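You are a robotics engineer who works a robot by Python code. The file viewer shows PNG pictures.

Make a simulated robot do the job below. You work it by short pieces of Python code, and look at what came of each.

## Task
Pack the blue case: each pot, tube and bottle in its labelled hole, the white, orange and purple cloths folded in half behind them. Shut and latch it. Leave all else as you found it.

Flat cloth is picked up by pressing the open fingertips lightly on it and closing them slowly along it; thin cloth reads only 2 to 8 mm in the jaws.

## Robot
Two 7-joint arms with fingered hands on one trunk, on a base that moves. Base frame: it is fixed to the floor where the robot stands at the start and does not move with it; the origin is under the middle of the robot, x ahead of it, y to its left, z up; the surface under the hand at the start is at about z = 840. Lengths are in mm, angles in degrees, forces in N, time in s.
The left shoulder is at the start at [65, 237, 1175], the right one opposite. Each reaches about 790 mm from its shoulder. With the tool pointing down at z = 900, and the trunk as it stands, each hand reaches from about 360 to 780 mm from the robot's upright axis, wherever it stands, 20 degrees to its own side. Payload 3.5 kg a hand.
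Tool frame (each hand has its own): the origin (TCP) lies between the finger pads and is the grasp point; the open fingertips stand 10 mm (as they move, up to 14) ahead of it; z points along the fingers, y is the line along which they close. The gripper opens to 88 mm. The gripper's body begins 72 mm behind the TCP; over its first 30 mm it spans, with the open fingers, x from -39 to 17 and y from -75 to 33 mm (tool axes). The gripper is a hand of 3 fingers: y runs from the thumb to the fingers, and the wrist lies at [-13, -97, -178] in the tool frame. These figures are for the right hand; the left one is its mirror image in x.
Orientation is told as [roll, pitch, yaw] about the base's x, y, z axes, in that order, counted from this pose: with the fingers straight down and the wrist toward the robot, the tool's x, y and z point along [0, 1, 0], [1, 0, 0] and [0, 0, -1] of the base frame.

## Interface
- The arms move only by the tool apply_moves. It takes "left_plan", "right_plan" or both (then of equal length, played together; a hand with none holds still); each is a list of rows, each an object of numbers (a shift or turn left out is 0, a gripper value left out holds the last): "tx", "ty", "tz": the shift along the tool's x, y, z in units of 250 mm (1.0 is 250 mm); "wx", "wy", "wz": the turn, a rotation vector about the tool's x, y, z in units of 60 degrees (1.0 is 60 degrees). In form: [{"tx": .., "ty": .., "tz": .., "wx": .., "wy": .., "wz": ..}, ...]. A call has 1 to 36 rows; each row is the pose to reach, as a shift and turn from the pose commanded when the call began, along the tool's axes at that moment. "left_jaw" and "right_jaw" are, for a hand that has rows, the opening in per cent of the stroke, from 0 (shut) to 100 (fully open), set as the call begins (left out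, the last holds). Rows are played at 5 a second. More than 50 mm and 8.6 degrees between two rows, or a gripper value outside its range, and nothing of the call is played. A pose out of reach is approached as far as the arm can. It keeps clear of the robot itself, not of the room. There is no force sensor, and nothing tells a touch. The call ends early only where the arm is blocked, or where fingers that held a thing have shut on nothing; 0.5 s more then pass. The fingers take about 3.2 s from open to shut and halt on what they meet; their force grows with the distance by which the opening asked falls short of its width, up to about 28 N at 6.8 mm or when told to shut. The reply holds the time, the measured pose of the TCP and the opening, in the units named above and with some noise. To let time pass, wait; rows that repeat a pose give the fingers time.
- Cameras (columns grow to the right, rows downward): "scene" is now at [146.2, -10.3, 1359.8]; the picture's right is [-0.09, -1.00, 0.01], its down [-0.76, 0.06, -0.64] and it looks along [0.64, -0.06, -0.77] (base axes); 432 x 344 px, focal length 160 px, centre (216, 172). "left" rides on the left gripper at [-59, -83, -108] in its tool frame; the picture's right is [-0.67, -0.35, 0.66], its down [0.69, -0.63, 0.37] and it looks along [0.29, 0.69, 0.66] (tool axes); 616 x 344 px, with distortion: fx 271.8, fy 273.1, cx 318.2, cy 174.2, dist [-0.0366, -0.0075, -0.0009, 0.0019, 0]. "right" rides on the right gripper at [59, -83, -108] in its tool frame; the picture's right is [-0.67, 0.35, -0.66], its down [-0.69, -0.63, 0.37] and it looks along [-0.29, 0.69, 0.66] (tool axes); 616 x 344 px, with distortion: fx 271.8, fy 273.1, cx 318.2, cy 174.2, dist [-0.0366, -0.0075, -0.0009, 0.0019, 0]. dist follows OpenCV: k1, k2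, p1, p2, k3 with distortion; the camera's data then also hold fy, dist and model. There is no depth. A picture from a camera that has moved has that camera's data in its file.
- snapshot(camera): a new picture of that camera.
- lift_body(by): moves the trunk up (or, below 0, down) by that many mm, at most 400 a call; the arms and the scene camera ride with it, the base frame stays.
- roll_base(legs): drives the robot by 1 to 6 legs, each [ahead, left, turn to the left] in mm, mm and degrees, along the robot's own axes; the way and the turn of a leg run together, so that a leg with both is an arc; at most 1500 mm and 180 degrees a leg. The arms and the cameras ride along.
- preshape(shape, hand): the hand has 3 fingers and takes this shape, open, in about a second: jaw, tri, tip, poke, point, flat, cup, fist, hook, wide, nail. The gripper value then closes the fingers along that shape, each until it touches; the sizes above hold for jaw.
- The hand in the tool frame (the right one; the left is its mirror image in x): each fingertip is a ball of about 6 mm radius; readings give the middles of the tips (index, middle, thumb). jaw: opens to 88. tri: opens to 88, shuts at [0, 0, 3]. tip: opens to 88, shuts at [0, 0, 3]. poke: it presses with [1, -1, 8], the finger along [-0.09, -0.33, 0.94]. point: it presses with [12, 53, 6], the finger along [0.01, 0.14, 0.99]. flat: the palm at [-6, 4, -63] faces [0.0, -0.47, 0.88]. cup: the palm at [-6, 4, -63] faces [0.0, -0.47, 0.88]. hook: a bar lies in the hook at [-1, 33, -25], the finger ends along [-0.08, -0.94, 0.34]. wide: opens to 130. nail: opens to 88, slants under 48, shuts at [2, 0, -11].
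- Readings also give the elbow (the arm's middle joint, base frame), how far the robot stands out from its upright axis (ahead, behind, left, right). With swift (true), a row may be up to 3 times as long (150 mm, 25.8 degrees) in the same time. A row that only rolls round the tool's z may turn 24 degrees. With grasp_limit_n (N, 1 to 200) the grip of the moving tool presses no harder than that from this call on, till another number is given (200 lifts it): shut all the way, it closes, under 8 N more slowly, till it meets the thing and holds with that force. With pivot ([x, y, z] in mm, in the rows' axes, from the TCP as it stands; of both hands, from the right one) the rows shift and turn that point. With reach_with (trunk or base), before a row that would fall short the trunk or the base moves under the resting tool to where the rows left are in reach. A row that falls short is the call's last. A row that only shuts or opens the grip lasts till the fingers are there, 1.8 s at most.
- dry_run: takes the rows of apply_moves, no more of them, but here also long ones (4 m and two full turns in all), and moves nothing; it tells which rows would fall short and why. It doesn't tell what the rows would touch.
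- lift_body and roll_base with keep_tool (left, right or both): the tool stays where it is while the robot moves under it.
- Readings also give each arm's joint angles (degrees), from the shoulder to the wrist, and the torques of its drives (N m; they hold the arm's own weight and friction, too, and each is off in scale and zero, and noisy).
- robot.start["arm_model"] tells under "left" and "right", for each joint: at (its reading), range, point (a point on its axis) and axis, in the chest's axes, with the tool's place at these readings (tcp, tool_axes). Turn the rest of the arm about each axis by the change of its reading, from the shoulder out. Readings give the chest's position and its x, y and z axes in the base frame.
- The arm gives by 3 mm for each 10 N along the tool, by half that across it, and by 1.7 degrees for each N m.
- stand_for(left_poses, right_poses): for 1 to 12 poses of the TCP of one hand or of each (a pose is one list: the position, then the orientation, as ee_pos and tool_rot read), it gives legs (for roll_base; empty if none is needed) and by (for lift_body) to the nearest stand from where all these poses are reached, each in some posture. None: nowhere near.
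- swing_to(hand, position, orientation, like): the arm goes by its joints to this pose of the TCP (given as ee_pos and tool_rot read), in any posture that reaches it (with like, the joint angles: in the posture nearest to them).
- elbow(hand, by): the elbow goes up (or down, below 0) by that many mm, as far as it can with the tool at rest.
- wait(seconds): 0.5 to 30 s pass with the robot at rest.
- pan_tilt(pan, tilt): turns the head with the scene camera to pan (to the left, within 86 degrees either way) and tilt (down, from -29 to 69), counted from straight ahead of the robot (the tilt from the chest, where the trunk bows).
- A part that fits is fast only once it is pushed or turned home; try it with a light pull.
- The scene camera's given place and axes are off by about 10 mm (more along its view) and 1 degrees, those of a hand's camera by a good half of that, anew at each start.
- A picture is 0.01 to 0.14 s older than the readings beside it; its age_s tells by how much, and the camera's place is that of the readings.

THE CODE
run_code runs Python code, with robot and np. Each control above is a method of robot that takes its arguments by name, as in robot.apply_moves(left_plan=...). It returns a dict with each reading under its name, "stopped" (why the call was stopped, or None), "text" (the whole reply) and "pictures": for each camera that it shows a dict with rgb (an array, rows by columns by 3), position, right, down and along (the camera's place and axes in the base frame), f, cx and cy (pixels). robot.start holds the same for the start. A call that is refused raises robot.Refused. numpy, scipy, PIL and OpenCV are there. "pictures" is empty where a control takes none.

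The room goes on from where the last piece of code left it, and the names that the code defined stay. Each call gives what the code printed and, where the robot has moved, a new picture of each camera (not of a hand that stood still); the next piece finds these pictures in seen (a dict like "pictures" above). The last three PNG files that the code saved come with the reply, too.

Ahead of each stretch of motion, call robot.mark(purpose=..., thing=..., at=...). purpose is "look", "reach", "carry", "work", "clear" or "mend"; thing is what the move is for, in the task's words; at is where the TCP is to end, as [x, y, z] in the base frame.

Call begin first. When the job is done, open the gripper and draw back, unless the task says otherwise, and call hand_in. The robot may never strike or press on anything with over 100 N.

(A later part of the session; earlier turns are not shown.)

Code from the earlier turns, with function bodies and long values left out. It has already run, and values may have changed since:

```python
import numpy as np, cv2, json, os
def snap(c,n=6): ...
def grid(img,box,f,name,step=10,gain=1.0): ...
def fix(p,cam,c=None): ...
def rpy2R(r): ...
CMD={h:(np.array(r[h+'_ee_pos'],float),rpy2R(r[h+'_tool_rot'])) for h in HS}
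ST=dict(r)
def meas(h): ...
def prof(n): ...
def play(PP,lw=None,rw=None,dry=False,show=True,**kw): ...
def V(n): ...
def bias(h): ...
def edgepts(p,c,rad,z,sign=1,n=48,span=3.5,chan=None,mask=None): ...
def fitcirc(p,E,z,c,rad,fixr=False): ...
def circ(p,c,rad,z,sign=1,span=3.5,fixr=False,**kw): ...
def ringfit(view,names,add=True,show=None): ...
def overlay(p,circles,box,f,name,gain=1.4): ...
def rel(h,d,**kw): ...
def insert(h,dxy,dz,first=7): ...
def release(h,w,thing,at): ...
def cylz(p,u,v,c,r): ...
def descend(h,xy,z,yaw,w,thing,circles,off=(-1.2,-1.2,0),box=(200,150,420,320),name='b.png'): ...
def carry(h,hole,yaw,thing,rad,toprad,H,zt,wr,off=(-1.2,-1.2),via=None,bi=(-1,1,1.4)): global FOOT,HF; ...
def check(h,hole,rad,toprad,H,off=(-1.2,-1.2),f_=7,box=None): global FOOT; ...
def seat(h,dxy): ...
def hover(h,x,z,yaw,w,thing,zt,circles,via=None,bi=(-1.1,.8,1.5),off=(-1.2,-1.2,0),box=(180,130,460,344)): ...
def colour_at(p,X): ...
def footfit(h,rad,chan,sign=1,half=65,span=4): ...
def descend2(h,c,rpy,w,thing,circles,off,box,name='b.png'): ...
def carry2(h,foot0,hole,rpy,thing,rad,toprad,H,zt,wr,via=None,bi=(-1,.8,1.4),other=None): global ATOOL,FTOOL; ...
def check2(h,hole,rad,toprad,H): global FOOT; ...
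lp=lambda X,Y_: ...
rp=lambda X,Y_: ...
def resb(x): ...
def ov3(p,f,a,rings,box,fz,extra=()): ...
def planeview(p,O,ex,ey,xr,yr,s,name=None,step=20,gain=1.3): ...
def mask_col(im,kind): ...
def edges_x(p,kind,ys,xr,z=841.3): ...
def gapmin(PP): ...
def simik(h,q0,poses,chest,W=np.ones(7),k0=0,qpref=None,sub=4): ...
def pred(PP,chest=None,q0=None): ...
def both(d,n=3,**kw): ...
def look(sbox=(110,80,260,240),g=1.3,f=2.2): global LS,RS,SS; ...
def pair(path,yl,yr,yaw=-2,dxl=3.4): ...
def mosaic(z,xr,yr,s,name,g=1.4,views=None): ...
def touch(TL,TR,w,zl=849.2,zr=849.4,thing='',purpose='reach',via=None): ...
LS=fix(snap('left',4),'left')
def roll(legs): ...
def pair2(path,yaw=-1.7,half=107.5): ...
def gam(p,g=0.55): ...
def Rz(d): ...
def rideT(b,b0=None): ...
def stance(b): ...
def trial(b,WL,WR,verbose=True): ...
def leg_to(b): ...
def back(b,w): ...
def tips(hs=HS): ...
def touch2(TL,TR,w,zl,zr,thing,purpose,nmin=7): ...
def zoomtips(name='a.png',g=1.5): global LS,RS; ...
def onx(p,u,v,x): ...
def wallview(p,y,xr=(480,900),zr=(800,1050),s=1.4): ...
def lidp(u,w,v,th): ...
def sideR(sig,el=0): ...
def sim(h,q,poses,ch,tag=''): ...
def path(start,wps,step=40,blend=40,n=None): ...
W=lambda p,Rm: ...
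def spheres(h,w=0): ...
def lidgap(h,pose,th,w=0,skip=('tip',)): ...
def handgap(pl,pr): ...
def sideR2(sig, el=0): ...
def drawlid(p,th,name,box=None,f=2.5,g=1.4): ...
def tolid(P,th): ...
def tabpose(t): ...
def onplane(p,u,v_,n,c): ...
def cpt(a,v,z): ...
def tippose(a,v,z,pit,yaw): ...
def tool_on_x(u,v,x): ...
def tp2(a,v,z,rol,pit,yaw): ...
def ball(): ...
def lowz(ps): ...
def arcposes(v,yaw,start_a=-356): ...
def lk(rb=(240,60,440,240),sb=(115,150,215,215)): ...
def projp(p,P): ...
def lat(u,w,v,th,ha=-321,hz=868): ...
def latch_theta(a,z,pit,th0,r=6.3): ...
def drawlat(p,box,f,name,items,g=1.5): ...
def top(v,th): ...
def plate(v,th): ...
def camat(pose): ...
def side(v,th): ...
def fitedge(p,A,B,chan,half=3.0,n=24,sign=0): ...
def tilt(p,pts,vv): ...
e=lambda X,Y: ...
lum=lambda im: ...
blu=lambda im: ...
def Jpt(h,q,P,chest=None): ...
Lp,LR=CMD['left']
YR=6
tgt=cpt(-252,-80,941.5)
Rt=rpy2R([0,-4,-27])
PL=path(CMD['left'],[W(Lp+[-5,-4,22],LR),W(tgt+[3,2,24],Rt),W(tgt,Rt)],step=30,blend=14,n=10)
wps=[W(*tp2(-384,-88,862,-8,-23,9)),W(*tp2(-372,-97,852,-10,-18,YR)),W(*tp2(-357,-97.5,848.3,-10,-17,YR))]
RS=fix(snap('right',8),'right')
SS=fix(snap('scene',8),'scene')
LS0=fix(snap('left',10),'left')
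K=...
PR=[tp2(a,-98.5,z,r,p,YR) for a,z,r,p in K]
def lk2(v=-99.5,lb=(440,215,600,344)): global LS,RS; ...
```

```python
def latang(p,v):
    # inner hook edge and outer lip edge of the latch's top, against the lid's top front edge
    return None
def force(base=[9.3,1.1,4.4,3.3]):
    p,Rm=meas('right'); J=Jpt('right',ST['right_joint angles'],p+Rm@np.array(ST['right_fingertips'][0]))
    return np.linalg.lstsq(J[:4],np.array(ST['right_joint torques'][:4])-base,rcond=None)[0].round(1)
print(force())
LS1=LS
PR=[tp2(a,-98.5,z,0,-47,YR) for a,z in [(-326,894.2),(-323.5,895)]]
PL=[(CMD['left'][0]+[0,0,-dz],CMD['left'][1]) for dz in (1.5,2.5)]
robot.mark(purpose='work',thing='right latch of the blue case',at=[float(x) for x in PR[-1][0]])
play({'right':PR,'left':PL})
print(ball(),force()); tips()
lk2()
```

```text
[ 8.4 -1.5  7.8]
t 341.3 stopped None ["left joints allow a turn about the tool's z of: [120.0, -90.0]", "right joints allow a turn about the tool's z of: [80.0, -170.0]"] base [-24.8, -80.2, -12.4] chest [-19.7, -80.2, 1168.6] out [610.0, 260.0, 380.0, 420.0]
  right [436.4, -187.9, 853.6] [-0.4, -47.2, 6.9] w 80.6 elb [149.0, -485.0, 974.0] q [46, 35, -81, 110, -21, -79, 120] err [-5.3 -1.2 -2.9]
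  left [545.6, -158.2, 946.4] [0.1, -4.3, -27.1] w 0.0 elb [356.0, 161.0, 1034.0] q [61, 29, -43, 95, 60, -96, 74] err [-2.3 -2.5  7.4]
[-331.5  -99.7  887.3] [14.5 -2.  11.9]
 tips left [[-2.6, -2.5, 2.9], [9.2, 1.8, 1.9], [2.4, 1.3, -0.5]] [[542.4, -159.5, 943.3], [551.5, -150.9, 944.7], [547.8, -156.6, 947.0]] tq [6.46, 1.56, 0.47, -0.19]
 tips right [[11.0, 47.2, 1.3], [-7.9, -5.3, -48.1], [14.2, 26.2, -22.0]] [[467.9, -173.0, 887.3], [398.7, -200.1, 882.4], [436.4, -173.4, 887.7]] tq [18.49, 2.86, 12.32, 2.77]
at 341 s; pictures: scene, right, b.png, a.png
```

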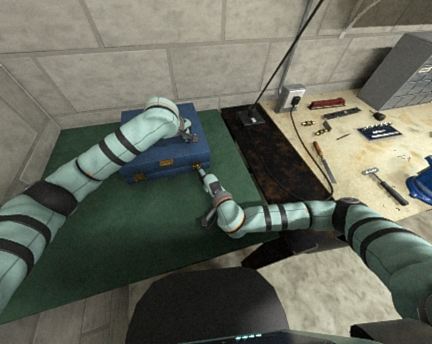

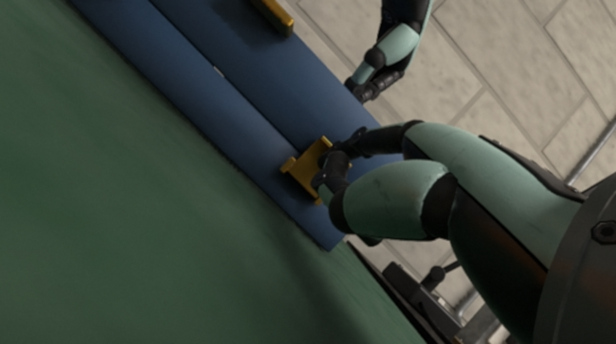

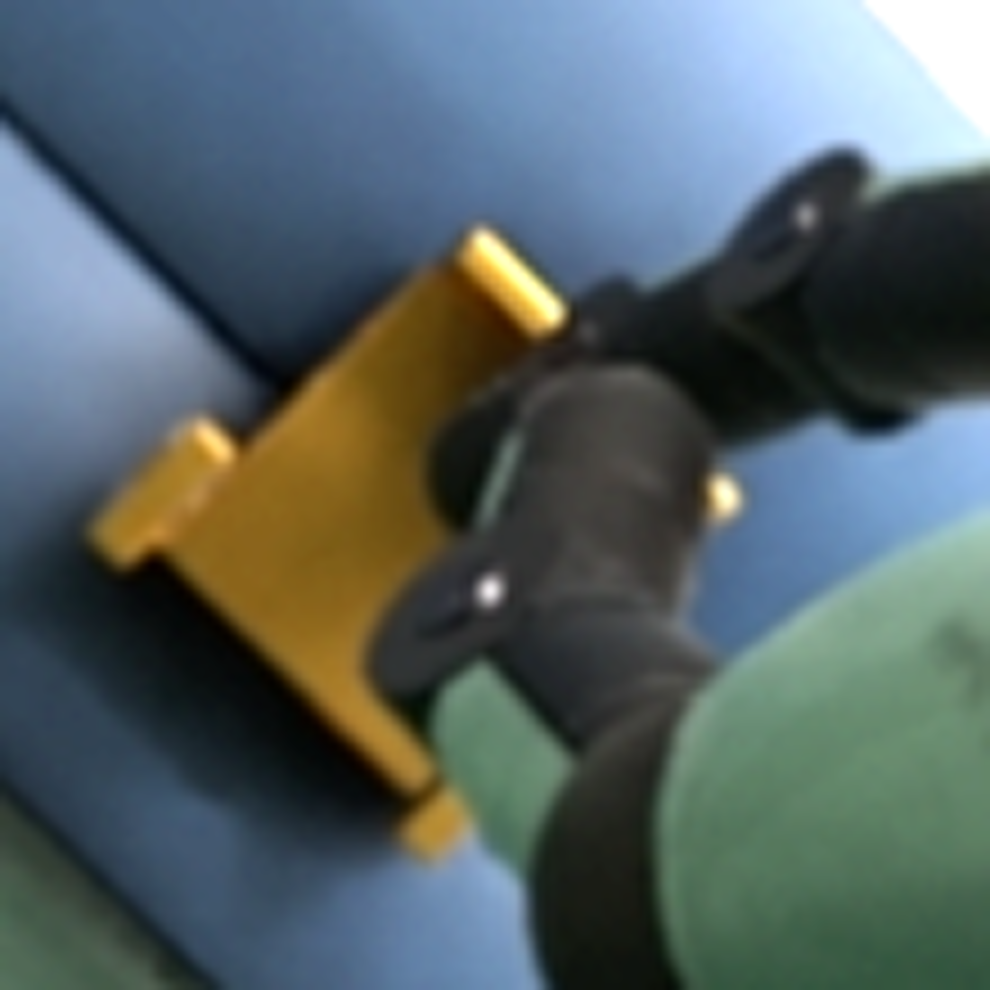

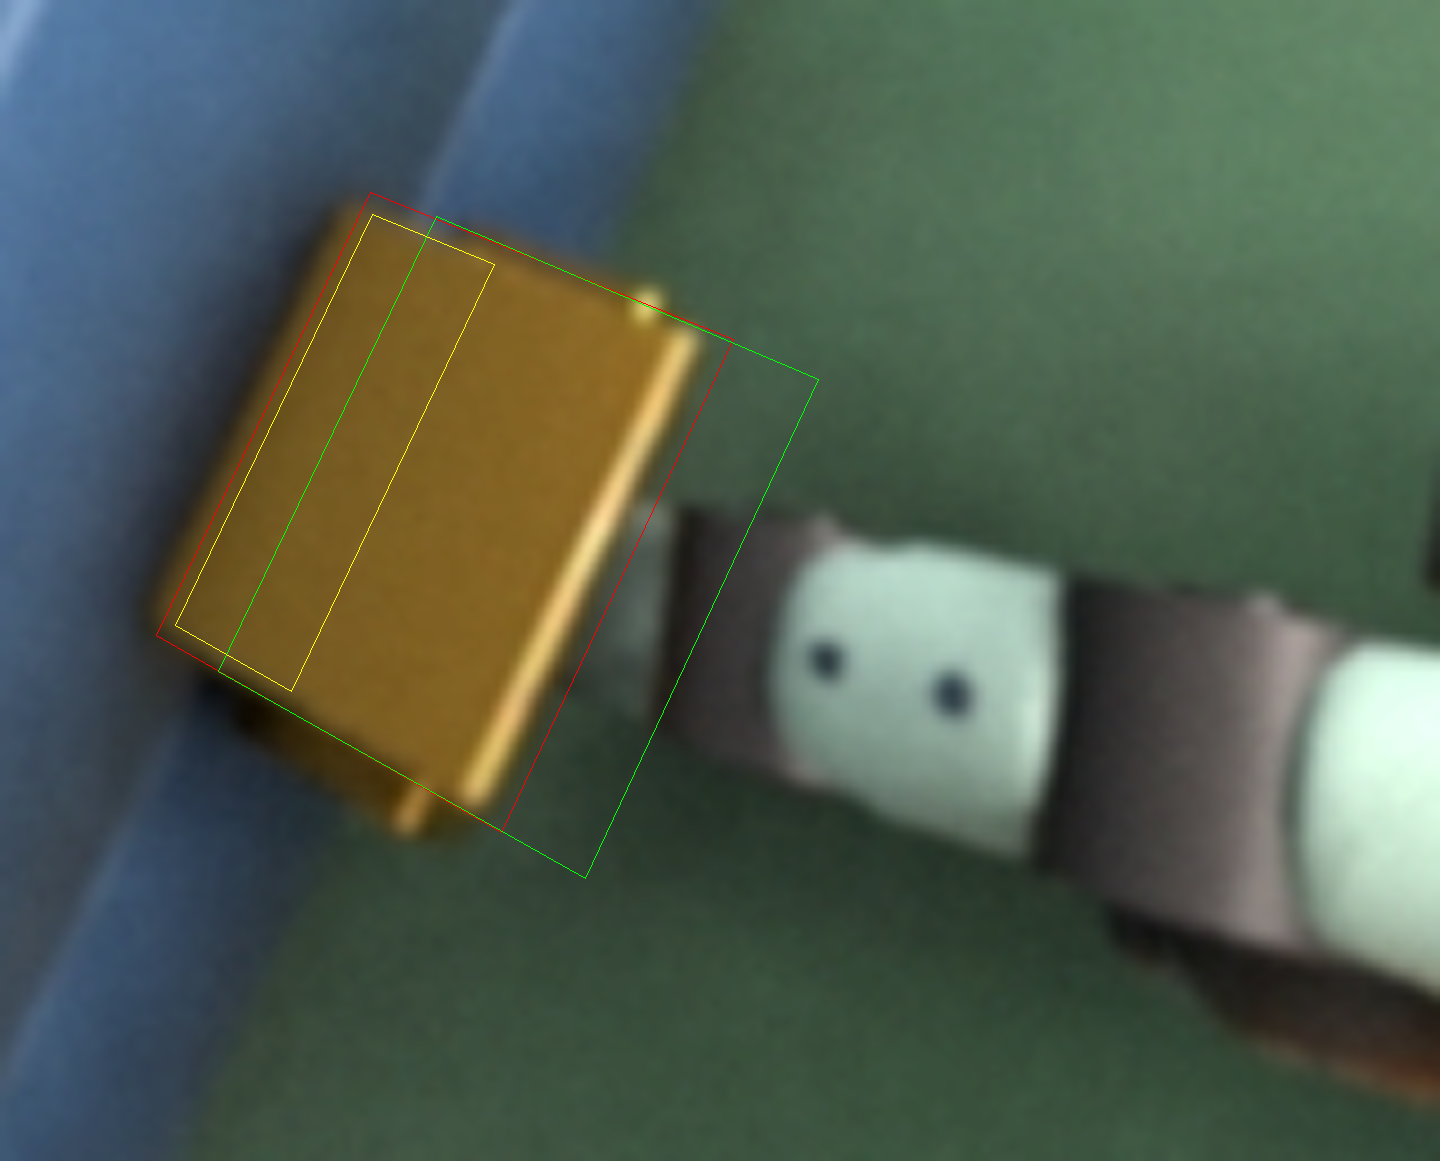

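```python
LS2=LS
PR=path(CMD['right'],[W(*tp2(-345,-98.5,888,0,-47,YR)),W(*tp2(-366,-80,887,0,-46,8))],step=16,blend=10,n=4)
Lp,LR=CMD['left']
PL=path(CMD['left'],[W(Lp+[0,0,14],LR),W(Lp+[0,6,26],LR)],step=16,blend=6,n=len(PR))
print(len(PR),len(PL),lowz(PR))
robot.mark(purpose='clear',thing='right latch of the blue case',at=[float(x) for x in PR[-1][0]])
play({'right':PR,'left':PL})
print(ball(),force()); tips()
lk2(lb=(420,200,580,344))
```

```text
5 5 [860.4 861.4 872.7 867.5 851.  856.2 858.7]
t 343.4 stopped None ["left joints allow a turn about the tool's z of: [120.0, -80.0]", "right joints allow a turn about the tool's z of: [80.0, -160.0]"] base [-24.8, -80.2, -12.4] chest [-16.1, -80.4, 1168.7] out [610.0, 260.0, 390.0, 420.0]
  right [400.0, -169.5, 848.7] [-0.1, -46.2, 7.9] w 0.0 elb [134.0, -481.0, 959.0] q [43, 34, -83, 115, -22, -84, 119] err [ 0.4 -1.3 -0.5]
  left [547.6, -151.3, 964.5] [0.0, -4.0, -27.0] w 0.0 elb [360.0, 165.0, 1043.0] q [62, 30, -41, 97, 64, -100, 75] err [-0.3 -1.6 -0.5]
[-365.9  -81.3  883.7] [-4.3 -2.2  1.1]
 tips left [[-6.8, 0.6, 3.2], [10.8, 2.5, 3.5], [2.7, -3.2, 0.5]] [[545.2, -157.7, 961.3], [554.9, -142.9, 961.2], [546.0, -147.5, 963.8]] tq [13.35, 3.42, 5.96, 2.11]
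 tips right [[11.1, 50.1, 1.7], [-7.9, -5.3, -48.1], [14.2, 26.2, -22.0]] [[434.1, -153.6, 883.7], [363.0, -182.5, 878.2], [400.3, -155.1, 882.8]] tq [8.39, 1.53, 4.11, 3.89]
at 343 s; pictures: scene, right, left, b.png, a.png
```

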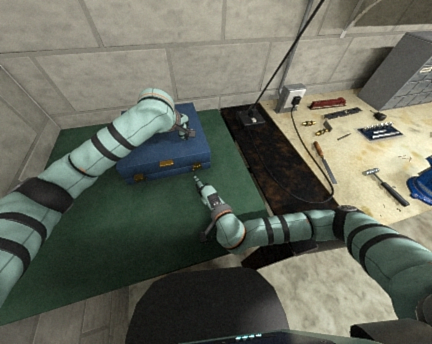

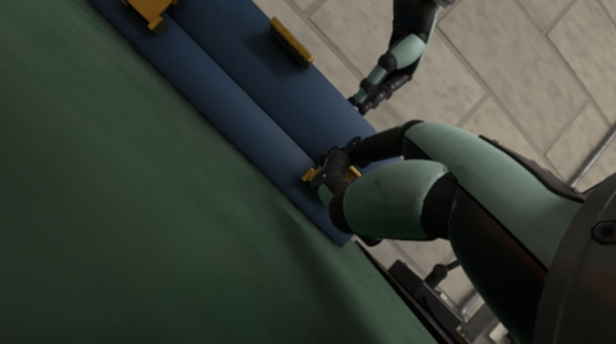

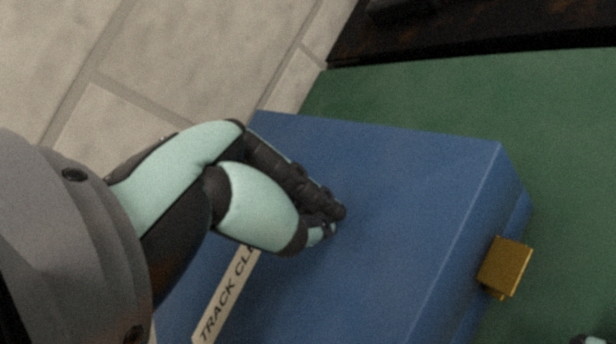

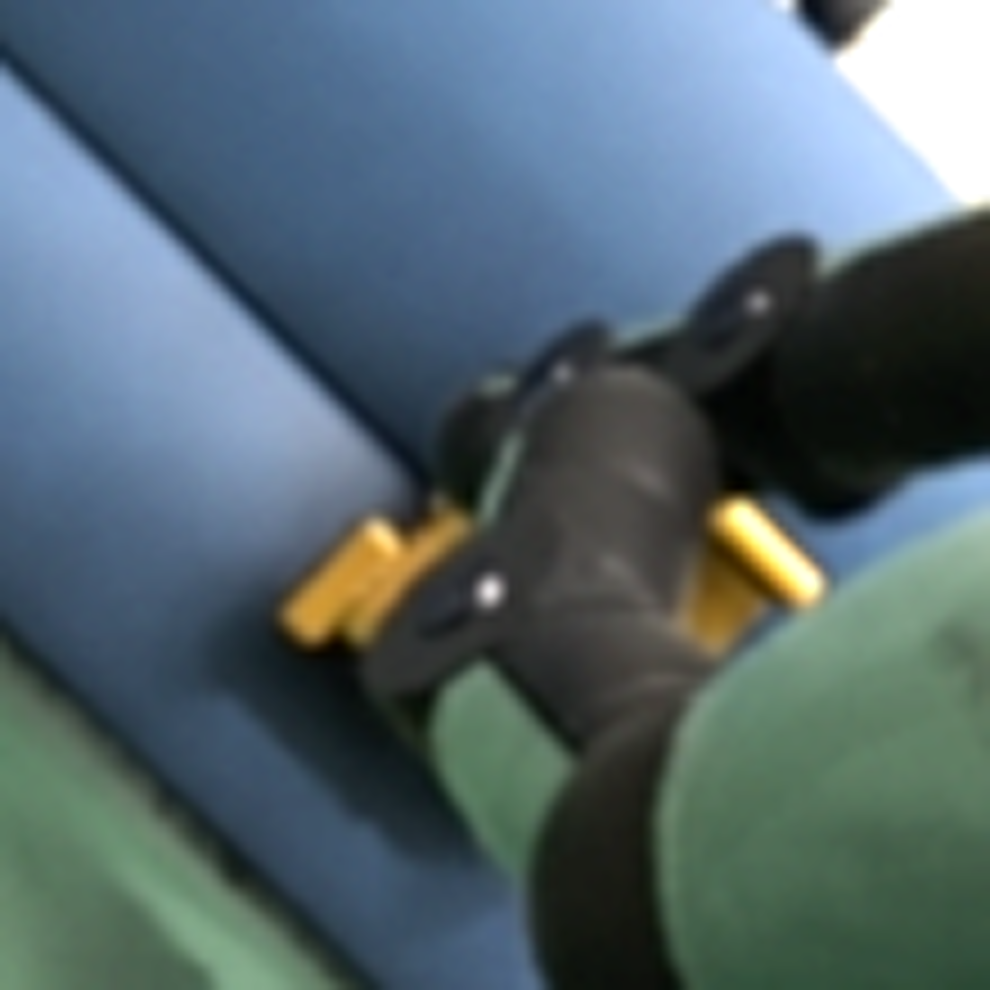

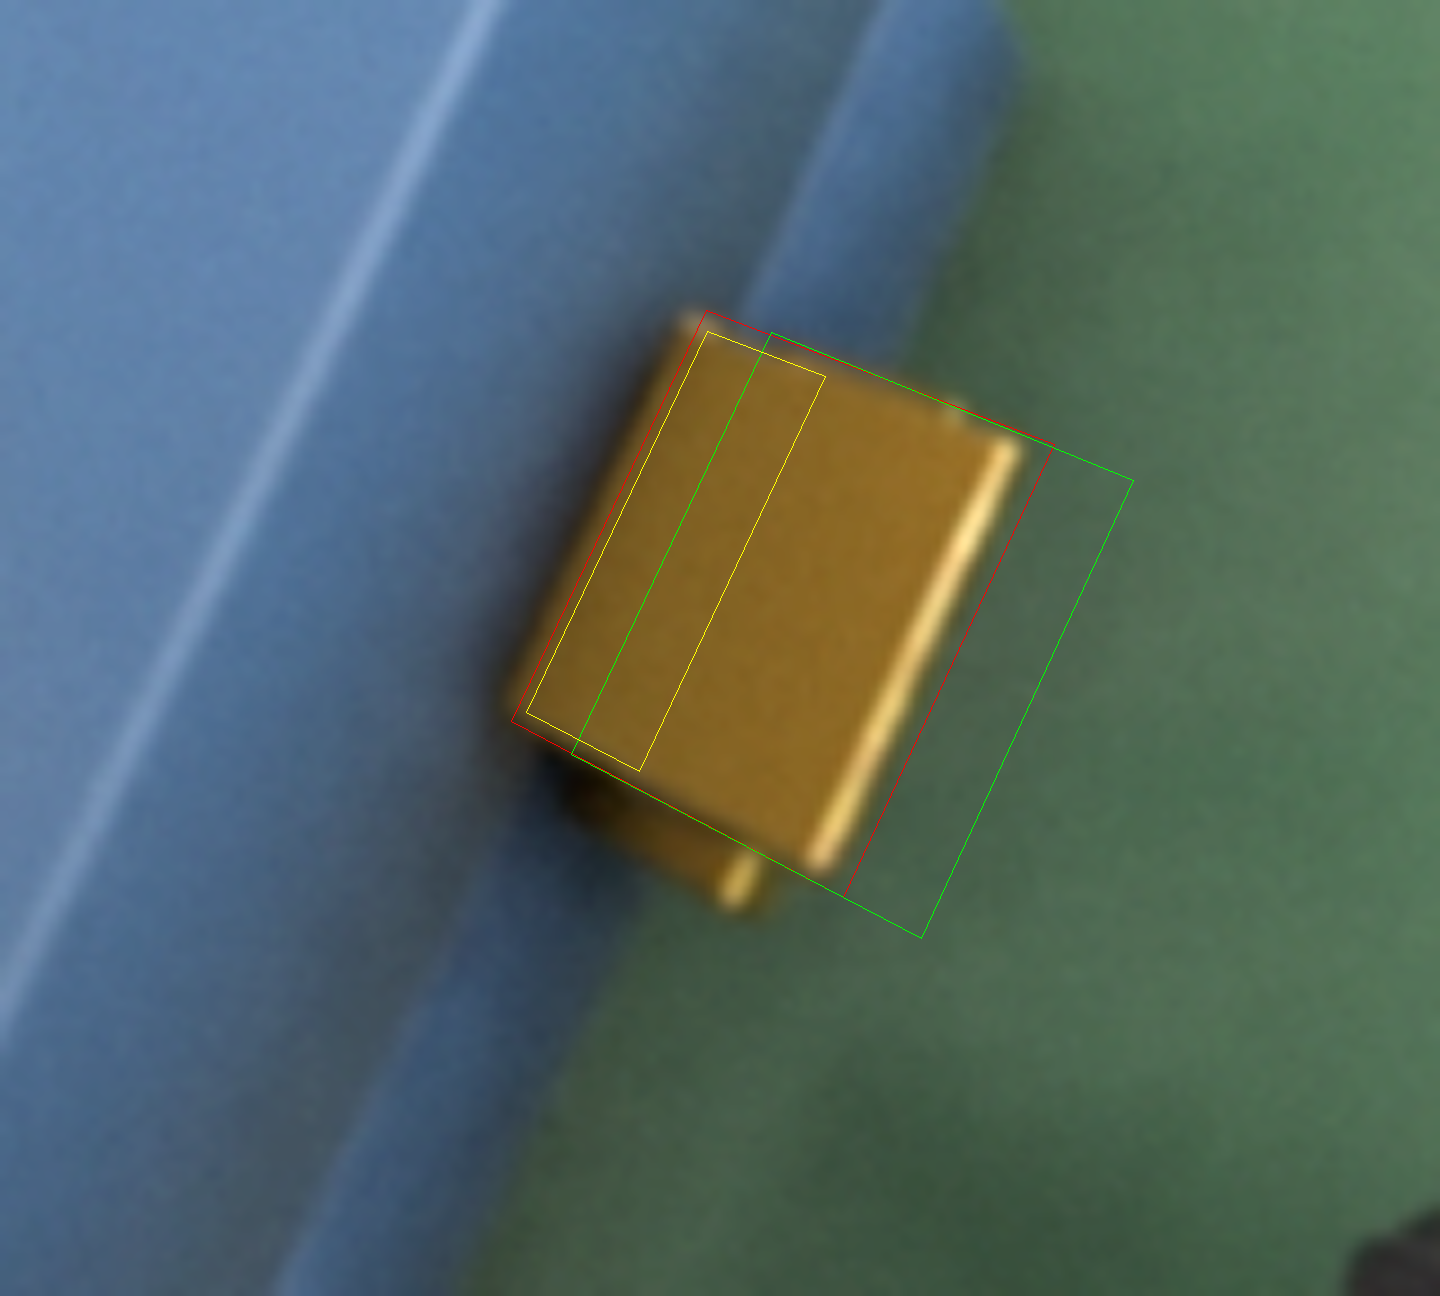

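```python
def camatL(pose):
    p1,R1=pose; p0,R0=meas('left')
    q=dict(LS); q['position']=p1+R1@R0.T@(np.array(LS['position'])-p0)
    for k in ('right','down','along'): q[k]=R1@R0.T@np.array(LS[k])
    return q
Lp,LR=CMD['left']
for a,v,yaw in ((-252,115,-27),(-252,95,-20),(-252,95,-10),(-262,90,-14),(-262,100,-5),(-270,85,-10)):
    tgt=cpt(a,v,939); Rt=rpy2R([0,-4,yaw])
    PL=path(CMD['left'],[W(tgt+[0,-3,26],Rt),W(tgt,Rt)],step=30,blend=14)
    print(a,v,yaw,len(PL),projp(camatL((tgt+[0,0,8],Rt)),lat(28,0,100,5)).round(0),handgap(PL[-1],tp2(-325,102,894,0,-47,12))); pred({'left':PL})
```

```text
-252 115 -27 9 [493. 276.] 91 cam/knuckle
 pred left elbow ymax 322 ymin 178 zmin 1038 end [ 291.  322. 1038.] [ 41.  55. -26. 110.  71. -85.  56.] maxerr 0.0
-252 95 -20 9 [465. 327.] 88 cam/knuckle
 pred left elbow ymax 303 ymin 177 zmin 1033 end [ 303.  303. 1033.] [ 44.  52. -30. 111.  67. -92.  69.] maxerr 0.0
-252 95 -10 9 [448. 343.] 90 th/f
 pred left elbow ymax 292 ymin 176 zmin 1031 end [ 309.  292. 1031.] [  45.   50.  -32.  112.   64. -101.   83.] maxerr 0.0
-262 90 -14 8 [434. 328.] 82 th/f
 pred left elbow ymax 297 ymin 177 zmin 1030 end [ 306.  297. 1030.] [ 44.  51. -32. 114.  65. -99.  80.] maxerr 0.0
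-262 100 -5 9 [433. 326.] 83 th/f
 pred left elbow ymax 293 ymin 176 zmin 1029 end [ 308.  293. 1029.] [  45.   50.  -32.  115.   65. -107.   92.] maxerr 0.0
-270 85 -10 8 [412. 325.] 73 th/f
 pred left elbow ymax 290 ymin 177 zmin 1027 end [ 308.  290. 1027.] [  45.   49.  -33.  116.   65. -105.   88.] maxerr 0.0
at 343 s; pictures: none, as the robot has not moved
```

```python
tgt=cpt(-266,102,939.5); Rt=rpy2R([0,-4,-16]); YL=12
PL=path(CMD['left'],[W(tgt+[0,-3,26],Rt),W(tgt,Rt)],step=32,blend=14,n=10)
PR=path(CMD['right'],[W(*tp2(-372,-40,888,0,-46,9)),W(*tp2(-372,85,888,0,-46,YL)),W(*tp2(-346,101.5,887,0,-46.5,YL))],step=32,blend=20,n=len(PL))
print(len(PL),len(PR),lowz(PR),projp(camatL((tgt+[0,0,8],Rt)),lat(28,0,100,5)).round(0)); pred({'left':PL,'right':PR}); print([handgap(a,b) for a,b in zip(PL,PR)]); print([round(p[2],1) for p,_ in PL])
play({'left':PL,'right':PR},dry=True)
```

```text
10 10 [860.1 860.9 872.4 867.1 850.6 855.8 858.2] [445. 302.]
 pred left elbow ymax 310 ymin 176 zmin 1032 end [ 298.  310. 1032.] [ 42.  53. -30. 115.  66. -97.  76.] maxerr 0.0
 pred right elbow ymax -322 ymin -473 zmin 930 end [ 180. -322.  939.] [ 49.   3. -83.  88. -20. -84. 115.] maxerr 0.0
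['133 cam/knuckle', '133 cam/knuckle', '133 cam/knuckle', '132 cam/knuckle', '131 cam/knuckle', '131 cam/knuckle', '130 cam/knuckle', '124 cam/knuckle', '106 cam/knuckle', '97 cam/knuckle']
[np.float64(965.0), np.float64(965.1), np.float64(965.2), np.float64(965.2), np.float64(965.3), np.float64(965.4), np.float64(965.4), np.float64(962.0), np.float64(947.4), np.float64(939.5)]
['every row is in reach']
at 343 s; pictures: scene
```

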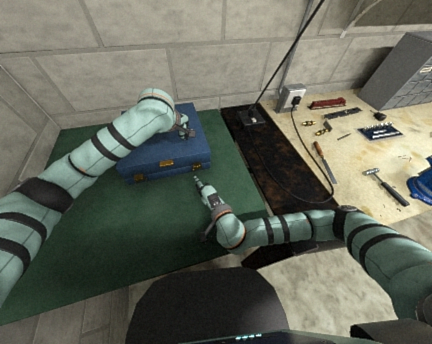

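```python
tgt=cpt(-266,96,949)
PL=path(CMD['left'],[W(tgt+[0,-3,16],Rt),W(tgt,Rt)],step=32,blend=12,n=10)
PR=path(CMD['right'],[W(*tp2(-372,-40,888,0,-46,9)),W(*tp2(-372,85,888,0,-46,YL)),W(*tp2(-352,101,887,0,-46.5,YL))],step=32,blend=20,n=len(PL))
PL+=[(tgt+[0,0,-d],Rt) for d in (5,8.5,9.5,10,10,10)]
PR+=[tp2(a,101.5,z,0,-47,YL) for a,z in [(-345,887),(-338.5,888),(-333,890.5),(-328.5,893.5),(-325.5,894.3),(-323,895)]]
print(len(PL),len(PR)); pred({'left':PL,'right':PR})
robot.mark(purpose='work',thing='left latch of the blue case',at=[float(x) for x in PR[-1][0]])
play({'left':PL,'right':PR})
print(ball(),force([9.15,-2.3,4.7,3.1])); tips()
lk2(v=100,lb=(370,215,530,344))
```

```text
16 16
 pred left elbow ymax 305 ymin 175 zmin 1031 end [ 300.  305. 1031.] [ 43.  52. -30. 115.  66. -97.  77.] maxerr 0.0
 pred right elbow ymax -320 ymin -473 zmin 930 end [ 192. -320.  950.] [ 52.   3. -82.  85. -19. -81. 115.] maxerr 0.0
t 347.1 stopped None ["left joints allow a turn about the tool's z of: [160.0, -50.0]", "right joints allow a turn about the tool's z of: [30.0, -120.0]"] base [-24.9, -80.3, -12.4] chest [-19.2, -79.1, 1168.6] out [570.0, 260.0, 520.0, 300.0]
  left [539.6, 20.8, 946.6] [0.4, -4.6, -16.1] w 0.0 elb [303.0, 303.0, 1035.0] q [44, 52, -31, 115, 66, -98, 77] err [0.4 0.2 7.6]
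  right [445.7, 10.0, 854.8] [-0.1, -47.3, 12.6] w 80.6 elb [191.0, -322.0, 949.0] q [52, 3, -82, 85, -20, -80, 116] err [-4.1  0.3 -1.7]
[-334.4  100.3  883.1] [10.6  0.6  7.8]
 tips left [[-5.5, -1.9, 2.4], [9.7, 1.8, 1.9], [2.1, 0.9, 0.6]] [[536.4, 16.0, 944.0], [544.2, 29.6, 944.9], [541.1, 22.6, 946.1]] tq [2.36, 4.52, -0.89, -0.63]
 tips right [[11.1, 40.0, 1.6], [-7.9, -5.3, -48.1], [14.2, 26.2, -22.0]] [[470.9, 27.0, 883.1], [409.4, -6.1, 883.5], [444.2, 24.2, 889.0]] tq [14.99, -1.29, 9.08, 2.92]
at 347 s; pictures: scene, right, left, b.png, a.png
```

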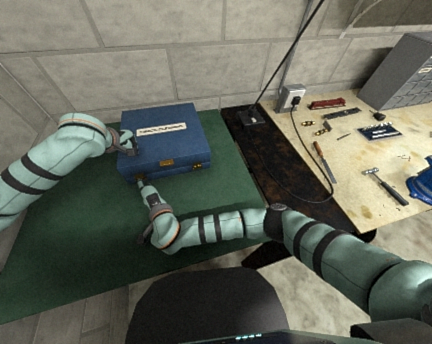

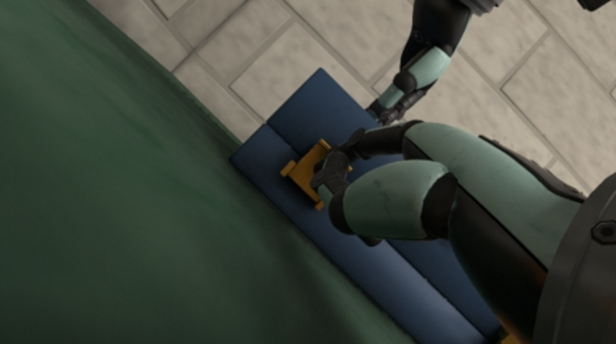

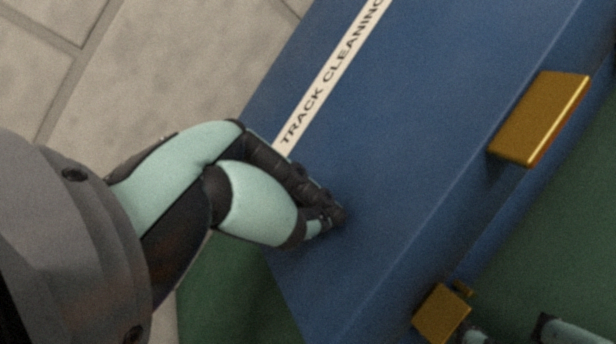

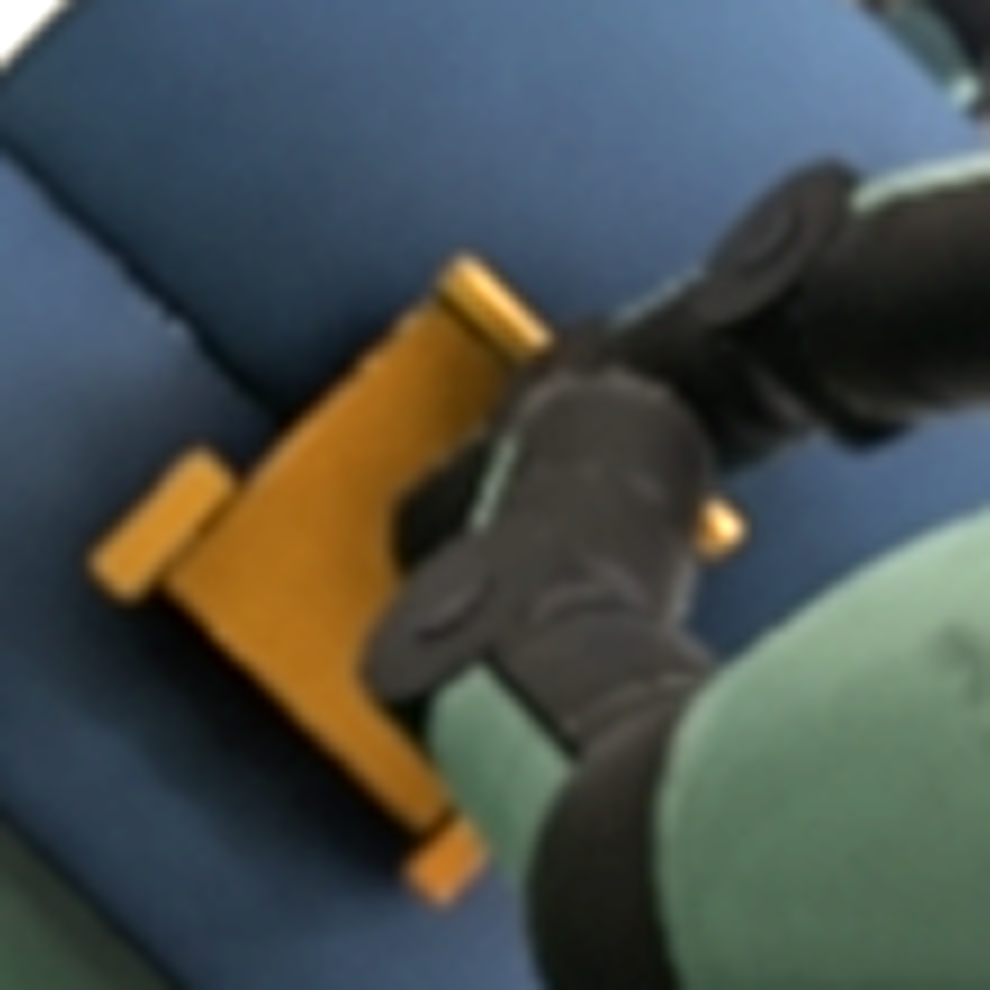

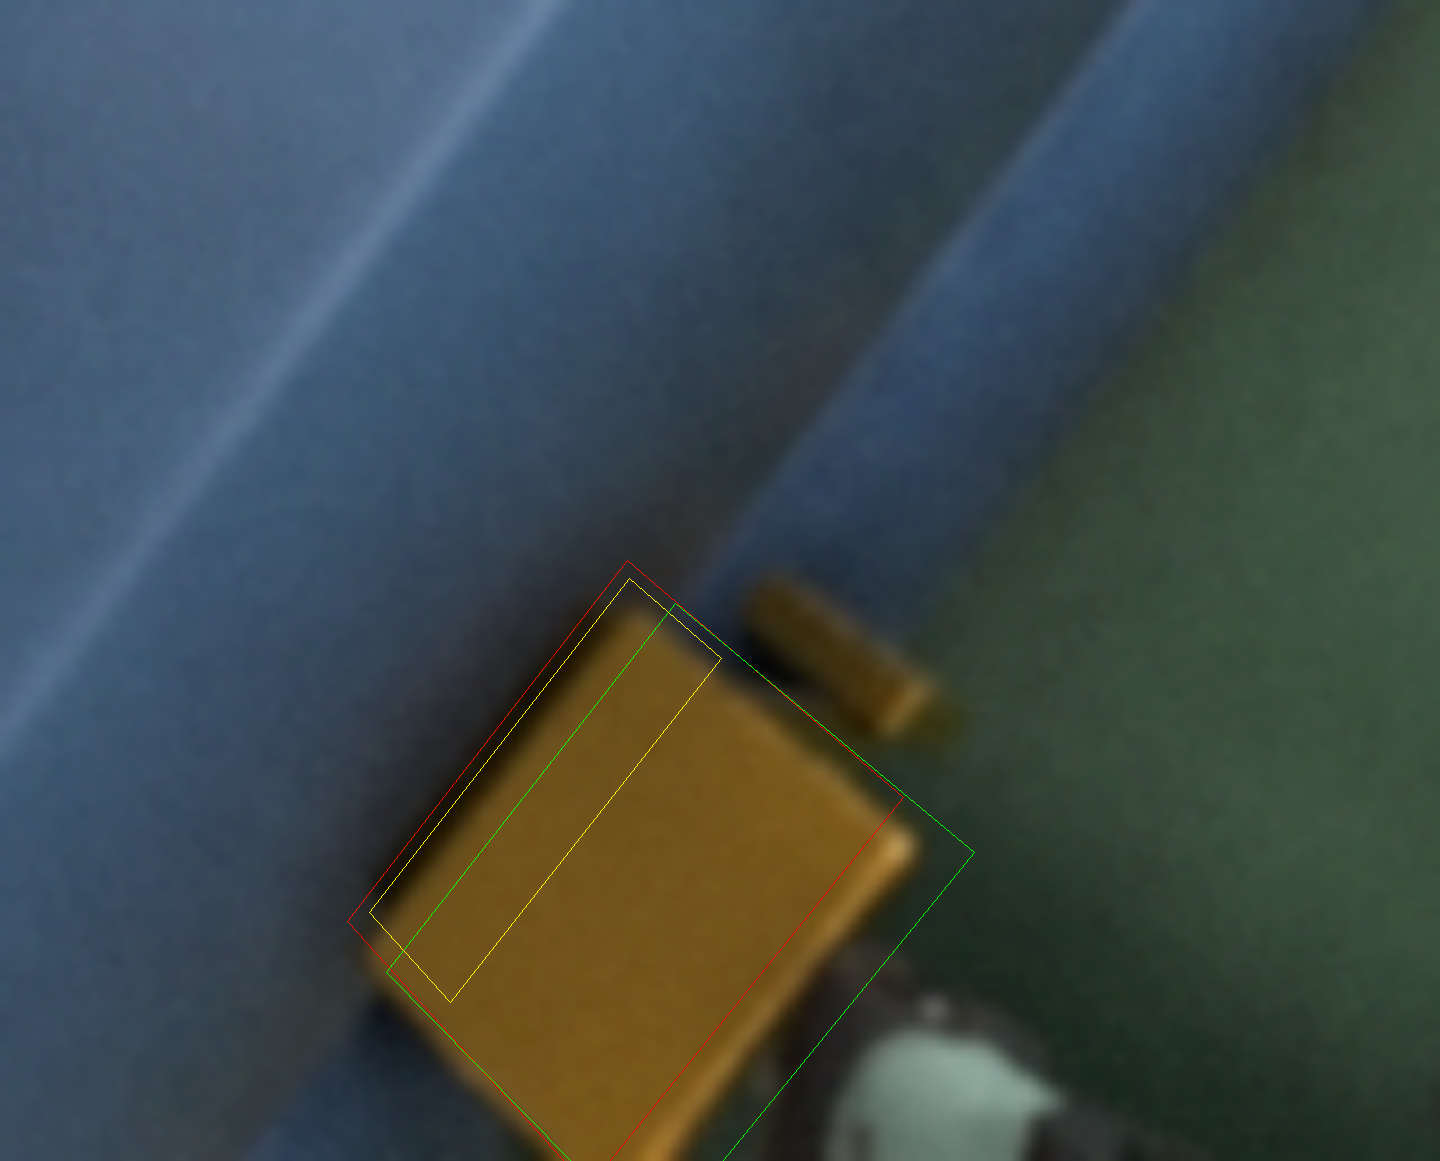

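```python
LS3=LS
PR=[tp2(a,101.5,z,0,-47,YL) for a,z in [(-321.5,895.6),(-320,896.2)]]
robot.mark(purpose='work',thing='left latch of the blue case',at=[float(x) for x in PR[-1][0]])
play({'right':PR},grasp_limit_n=200)
print(ball(),force([9.15,-2.3,4.7,3.1])); tips()
lk2(v=100,lb=(370,215,530,344))
```

```text
t 348.0 stopped None ["right joints allow a turn about the tool's z of: [30.0, -120.0]"] base [-24.9, -80.3, -12.4] chest [-19.9, -79.0, 1168.6] out [570.0, 260.0, 520.0, 300.0]
  right [446.6, 9.5, 854.2] [-0.4, -47.5, 13.0] w 80.6 elb [192.0, -322.0, 950.0] q [52, 3, -82, 85, -20, -80, 116] err [-6.2 -0.1 -3.5]
[-331.4  100.2  885.3] [19.6  4.3 12.2]
 tips left [[-5.7, -3.2, 0.9], [9.7, 1.8, 1.9], [2.1, 0.9, 0.6]] [[534.9, 16.4, 945.2], [544.1, 29.8, 944.7], [541.0, 22.8, 945.9]] tq [1.98, 3.11, -0.93, 0.03]
 tips right [[10.7, 43.6, 1.4], [-7.9, -5.3, -48.1], [14.2, 26.2, -22.0]] [[474.0, 26.8, 885.3], [410.2, -6.7, 882.8], [444.9, 23.8, 888.3]] tq [18.53, -2.03, 12.52, 2.85]
at 348 s; pictures: scene, b.png, a.png
```

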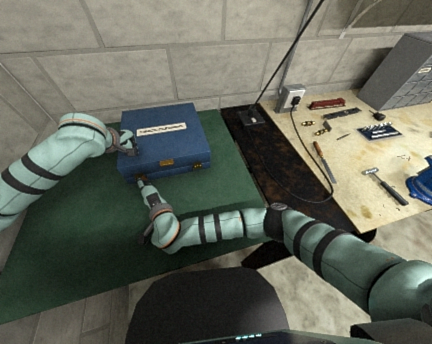

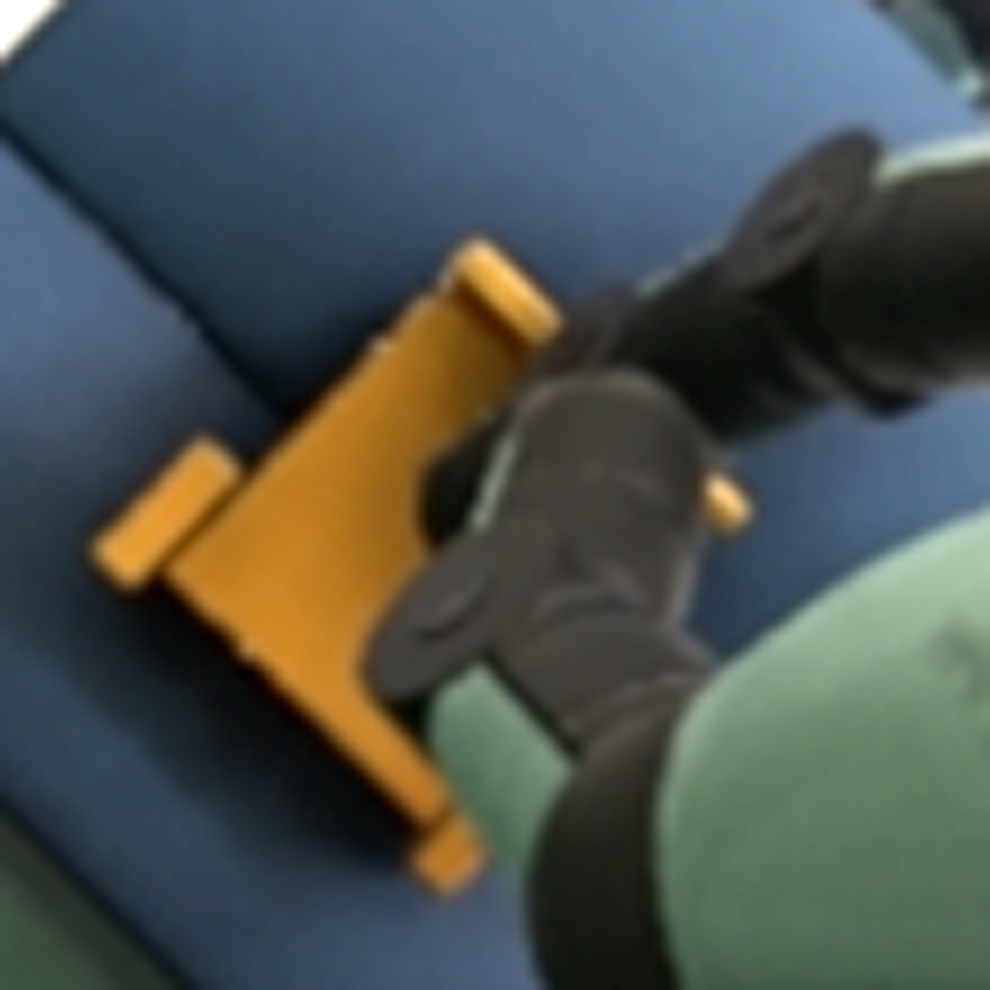

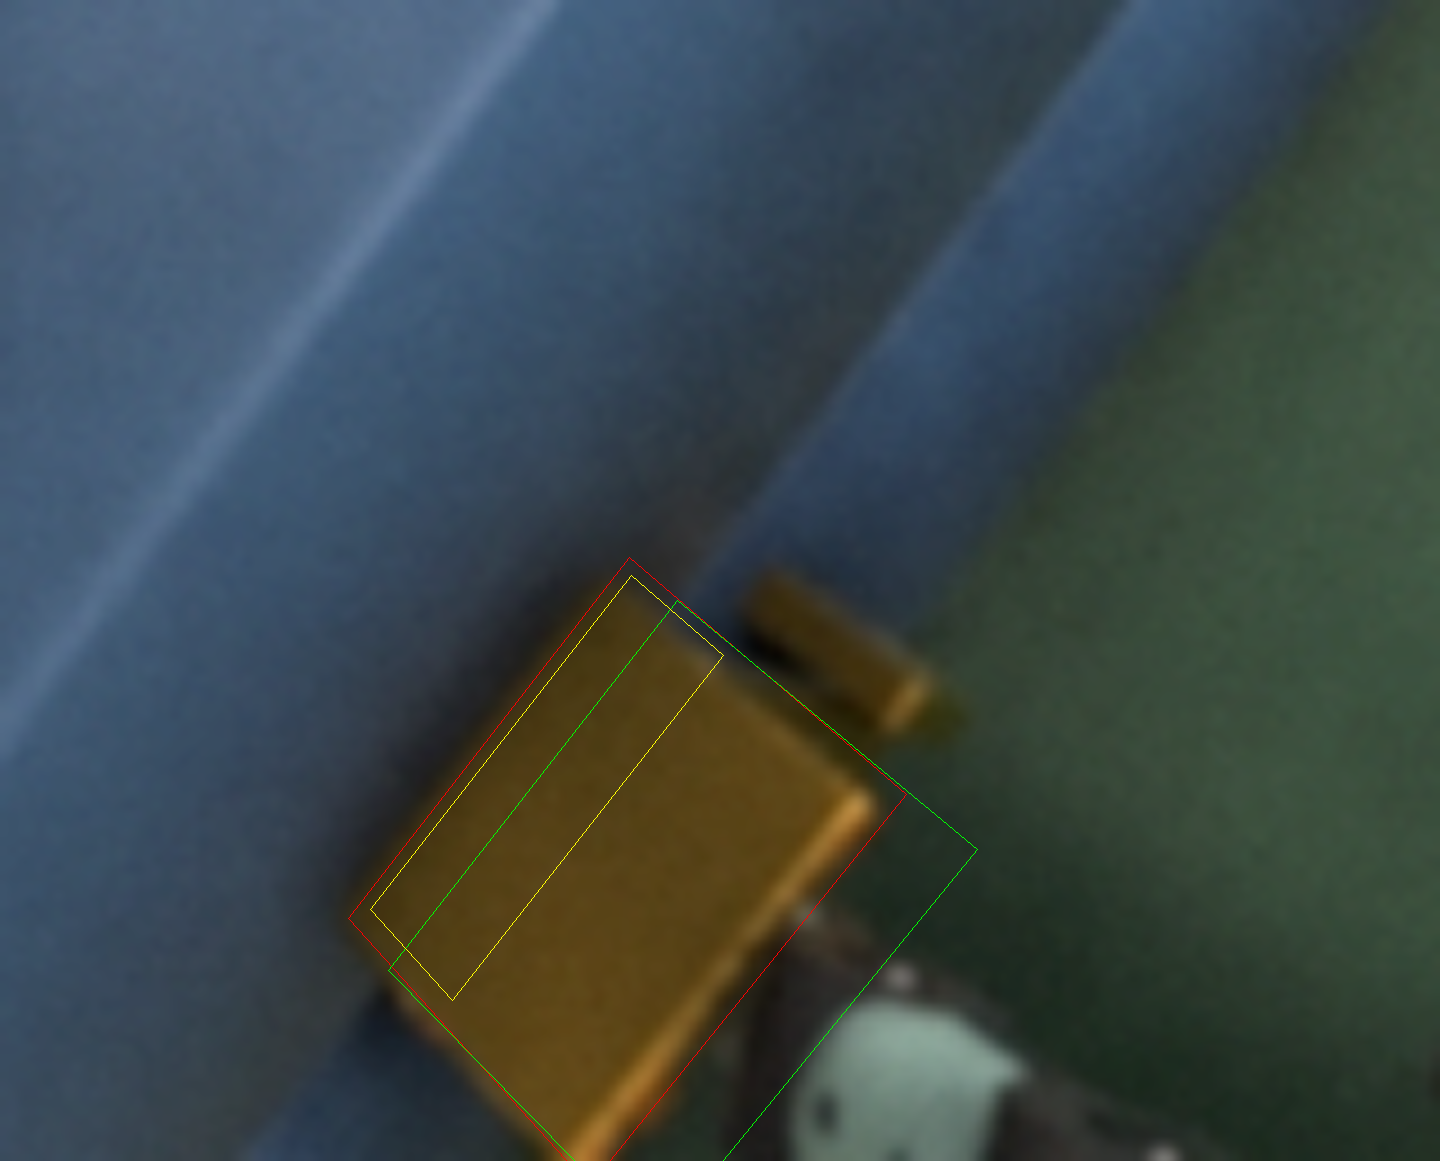

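```python
LS4=LS
PR=path(CMD['right'],[W(*tp2(-345,101.5,887,0,-47,YL)),W(*tp2(-378,92,893,0,-46,YL))],step=20,blend=10,n=4)
Lp,LR=CMD['left']
PL=path(CMD['left'],[W(Lp+[0,0,30],LR)],step=16,blend=6,n=len(PR))
print(len(PR),len(PL),lowz(PR)); pred({'right':PR,'left':PL})
robot.mark(purpose='clear',thing='left latch of the blue case',at=[float(x) for x in PR[-1][0]])
play({'right':PR,'left':PL})
print(ball()); tips()
lk2(v=100,lb=(370,205,530,344))
```

```text
5 5 [861.5 862.2 873.9 868.5 851.1 856.2 859.1]
 pred right elbow ymax -319 ymin -335 zmin 929 end [ 162. -335.  929.] [ 45.   5. -84.  96. -20. -88. 113.] maxerr 0.0
 pred left elbow ymax 305 ymin 305 zmin 1034 end [ 308.  305. 1048.] [  47.   53.  -30.  115.   71. -101.   79.] maxerr 0.0
t 350.2 stopped None ["left joints allow a turn about the tool's z of: [140.0, -50.0]", "right joints allow a turn about the tool's z of: [30.0, -120.0]"] base [-24.8, -80.2, -12.4] chest [-16.1, -78.9, 1168.2] out [570.0, 260.0, 520.0, 300.0]
  right [393.6, 0.2, 855.6] [0.2, -46.3, 12.1] w 0.0 elb [166.0, -339.0, 928.0] q [46, 6, -84, 97, -20, -88, 113] err [-0.3 -1.5  0.4]
  left [539.3, 19.2, 969.1] [0.2, -4.1, -16.0] w 0.0 elb [311.0, 302.0, 1048.0] q [47, 54, -30, 116, 71, -102, 80] err [ 0.1 -1.4  0.1]
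[-379.    91.6  893.5]
 tips left [[-7.1, -3.4, 2.3], [9.3, 2.8, 3.7], [1.9, -1.6, -0.3]] [[534.2, 13.3, 966.5], [544.8, 27.3, 965.6], [538.3, 21.5, 969.3]] tq [11.04, 5.51, 6.24, 1.29]
 tips right [[12.2, 52.2, -0.2], [-7.9, -5.3, -48.1], [14.2, 26.2, -22.0]] [[426.1, 19.7, 893.5], [357.7, -15.7, 885.0], [392.8, 14.5, 889.8]] tq [7.58, -2.8, 3.89, 3.99]
at 350 s; pictures: scene, right, left, b.png, a.png
```

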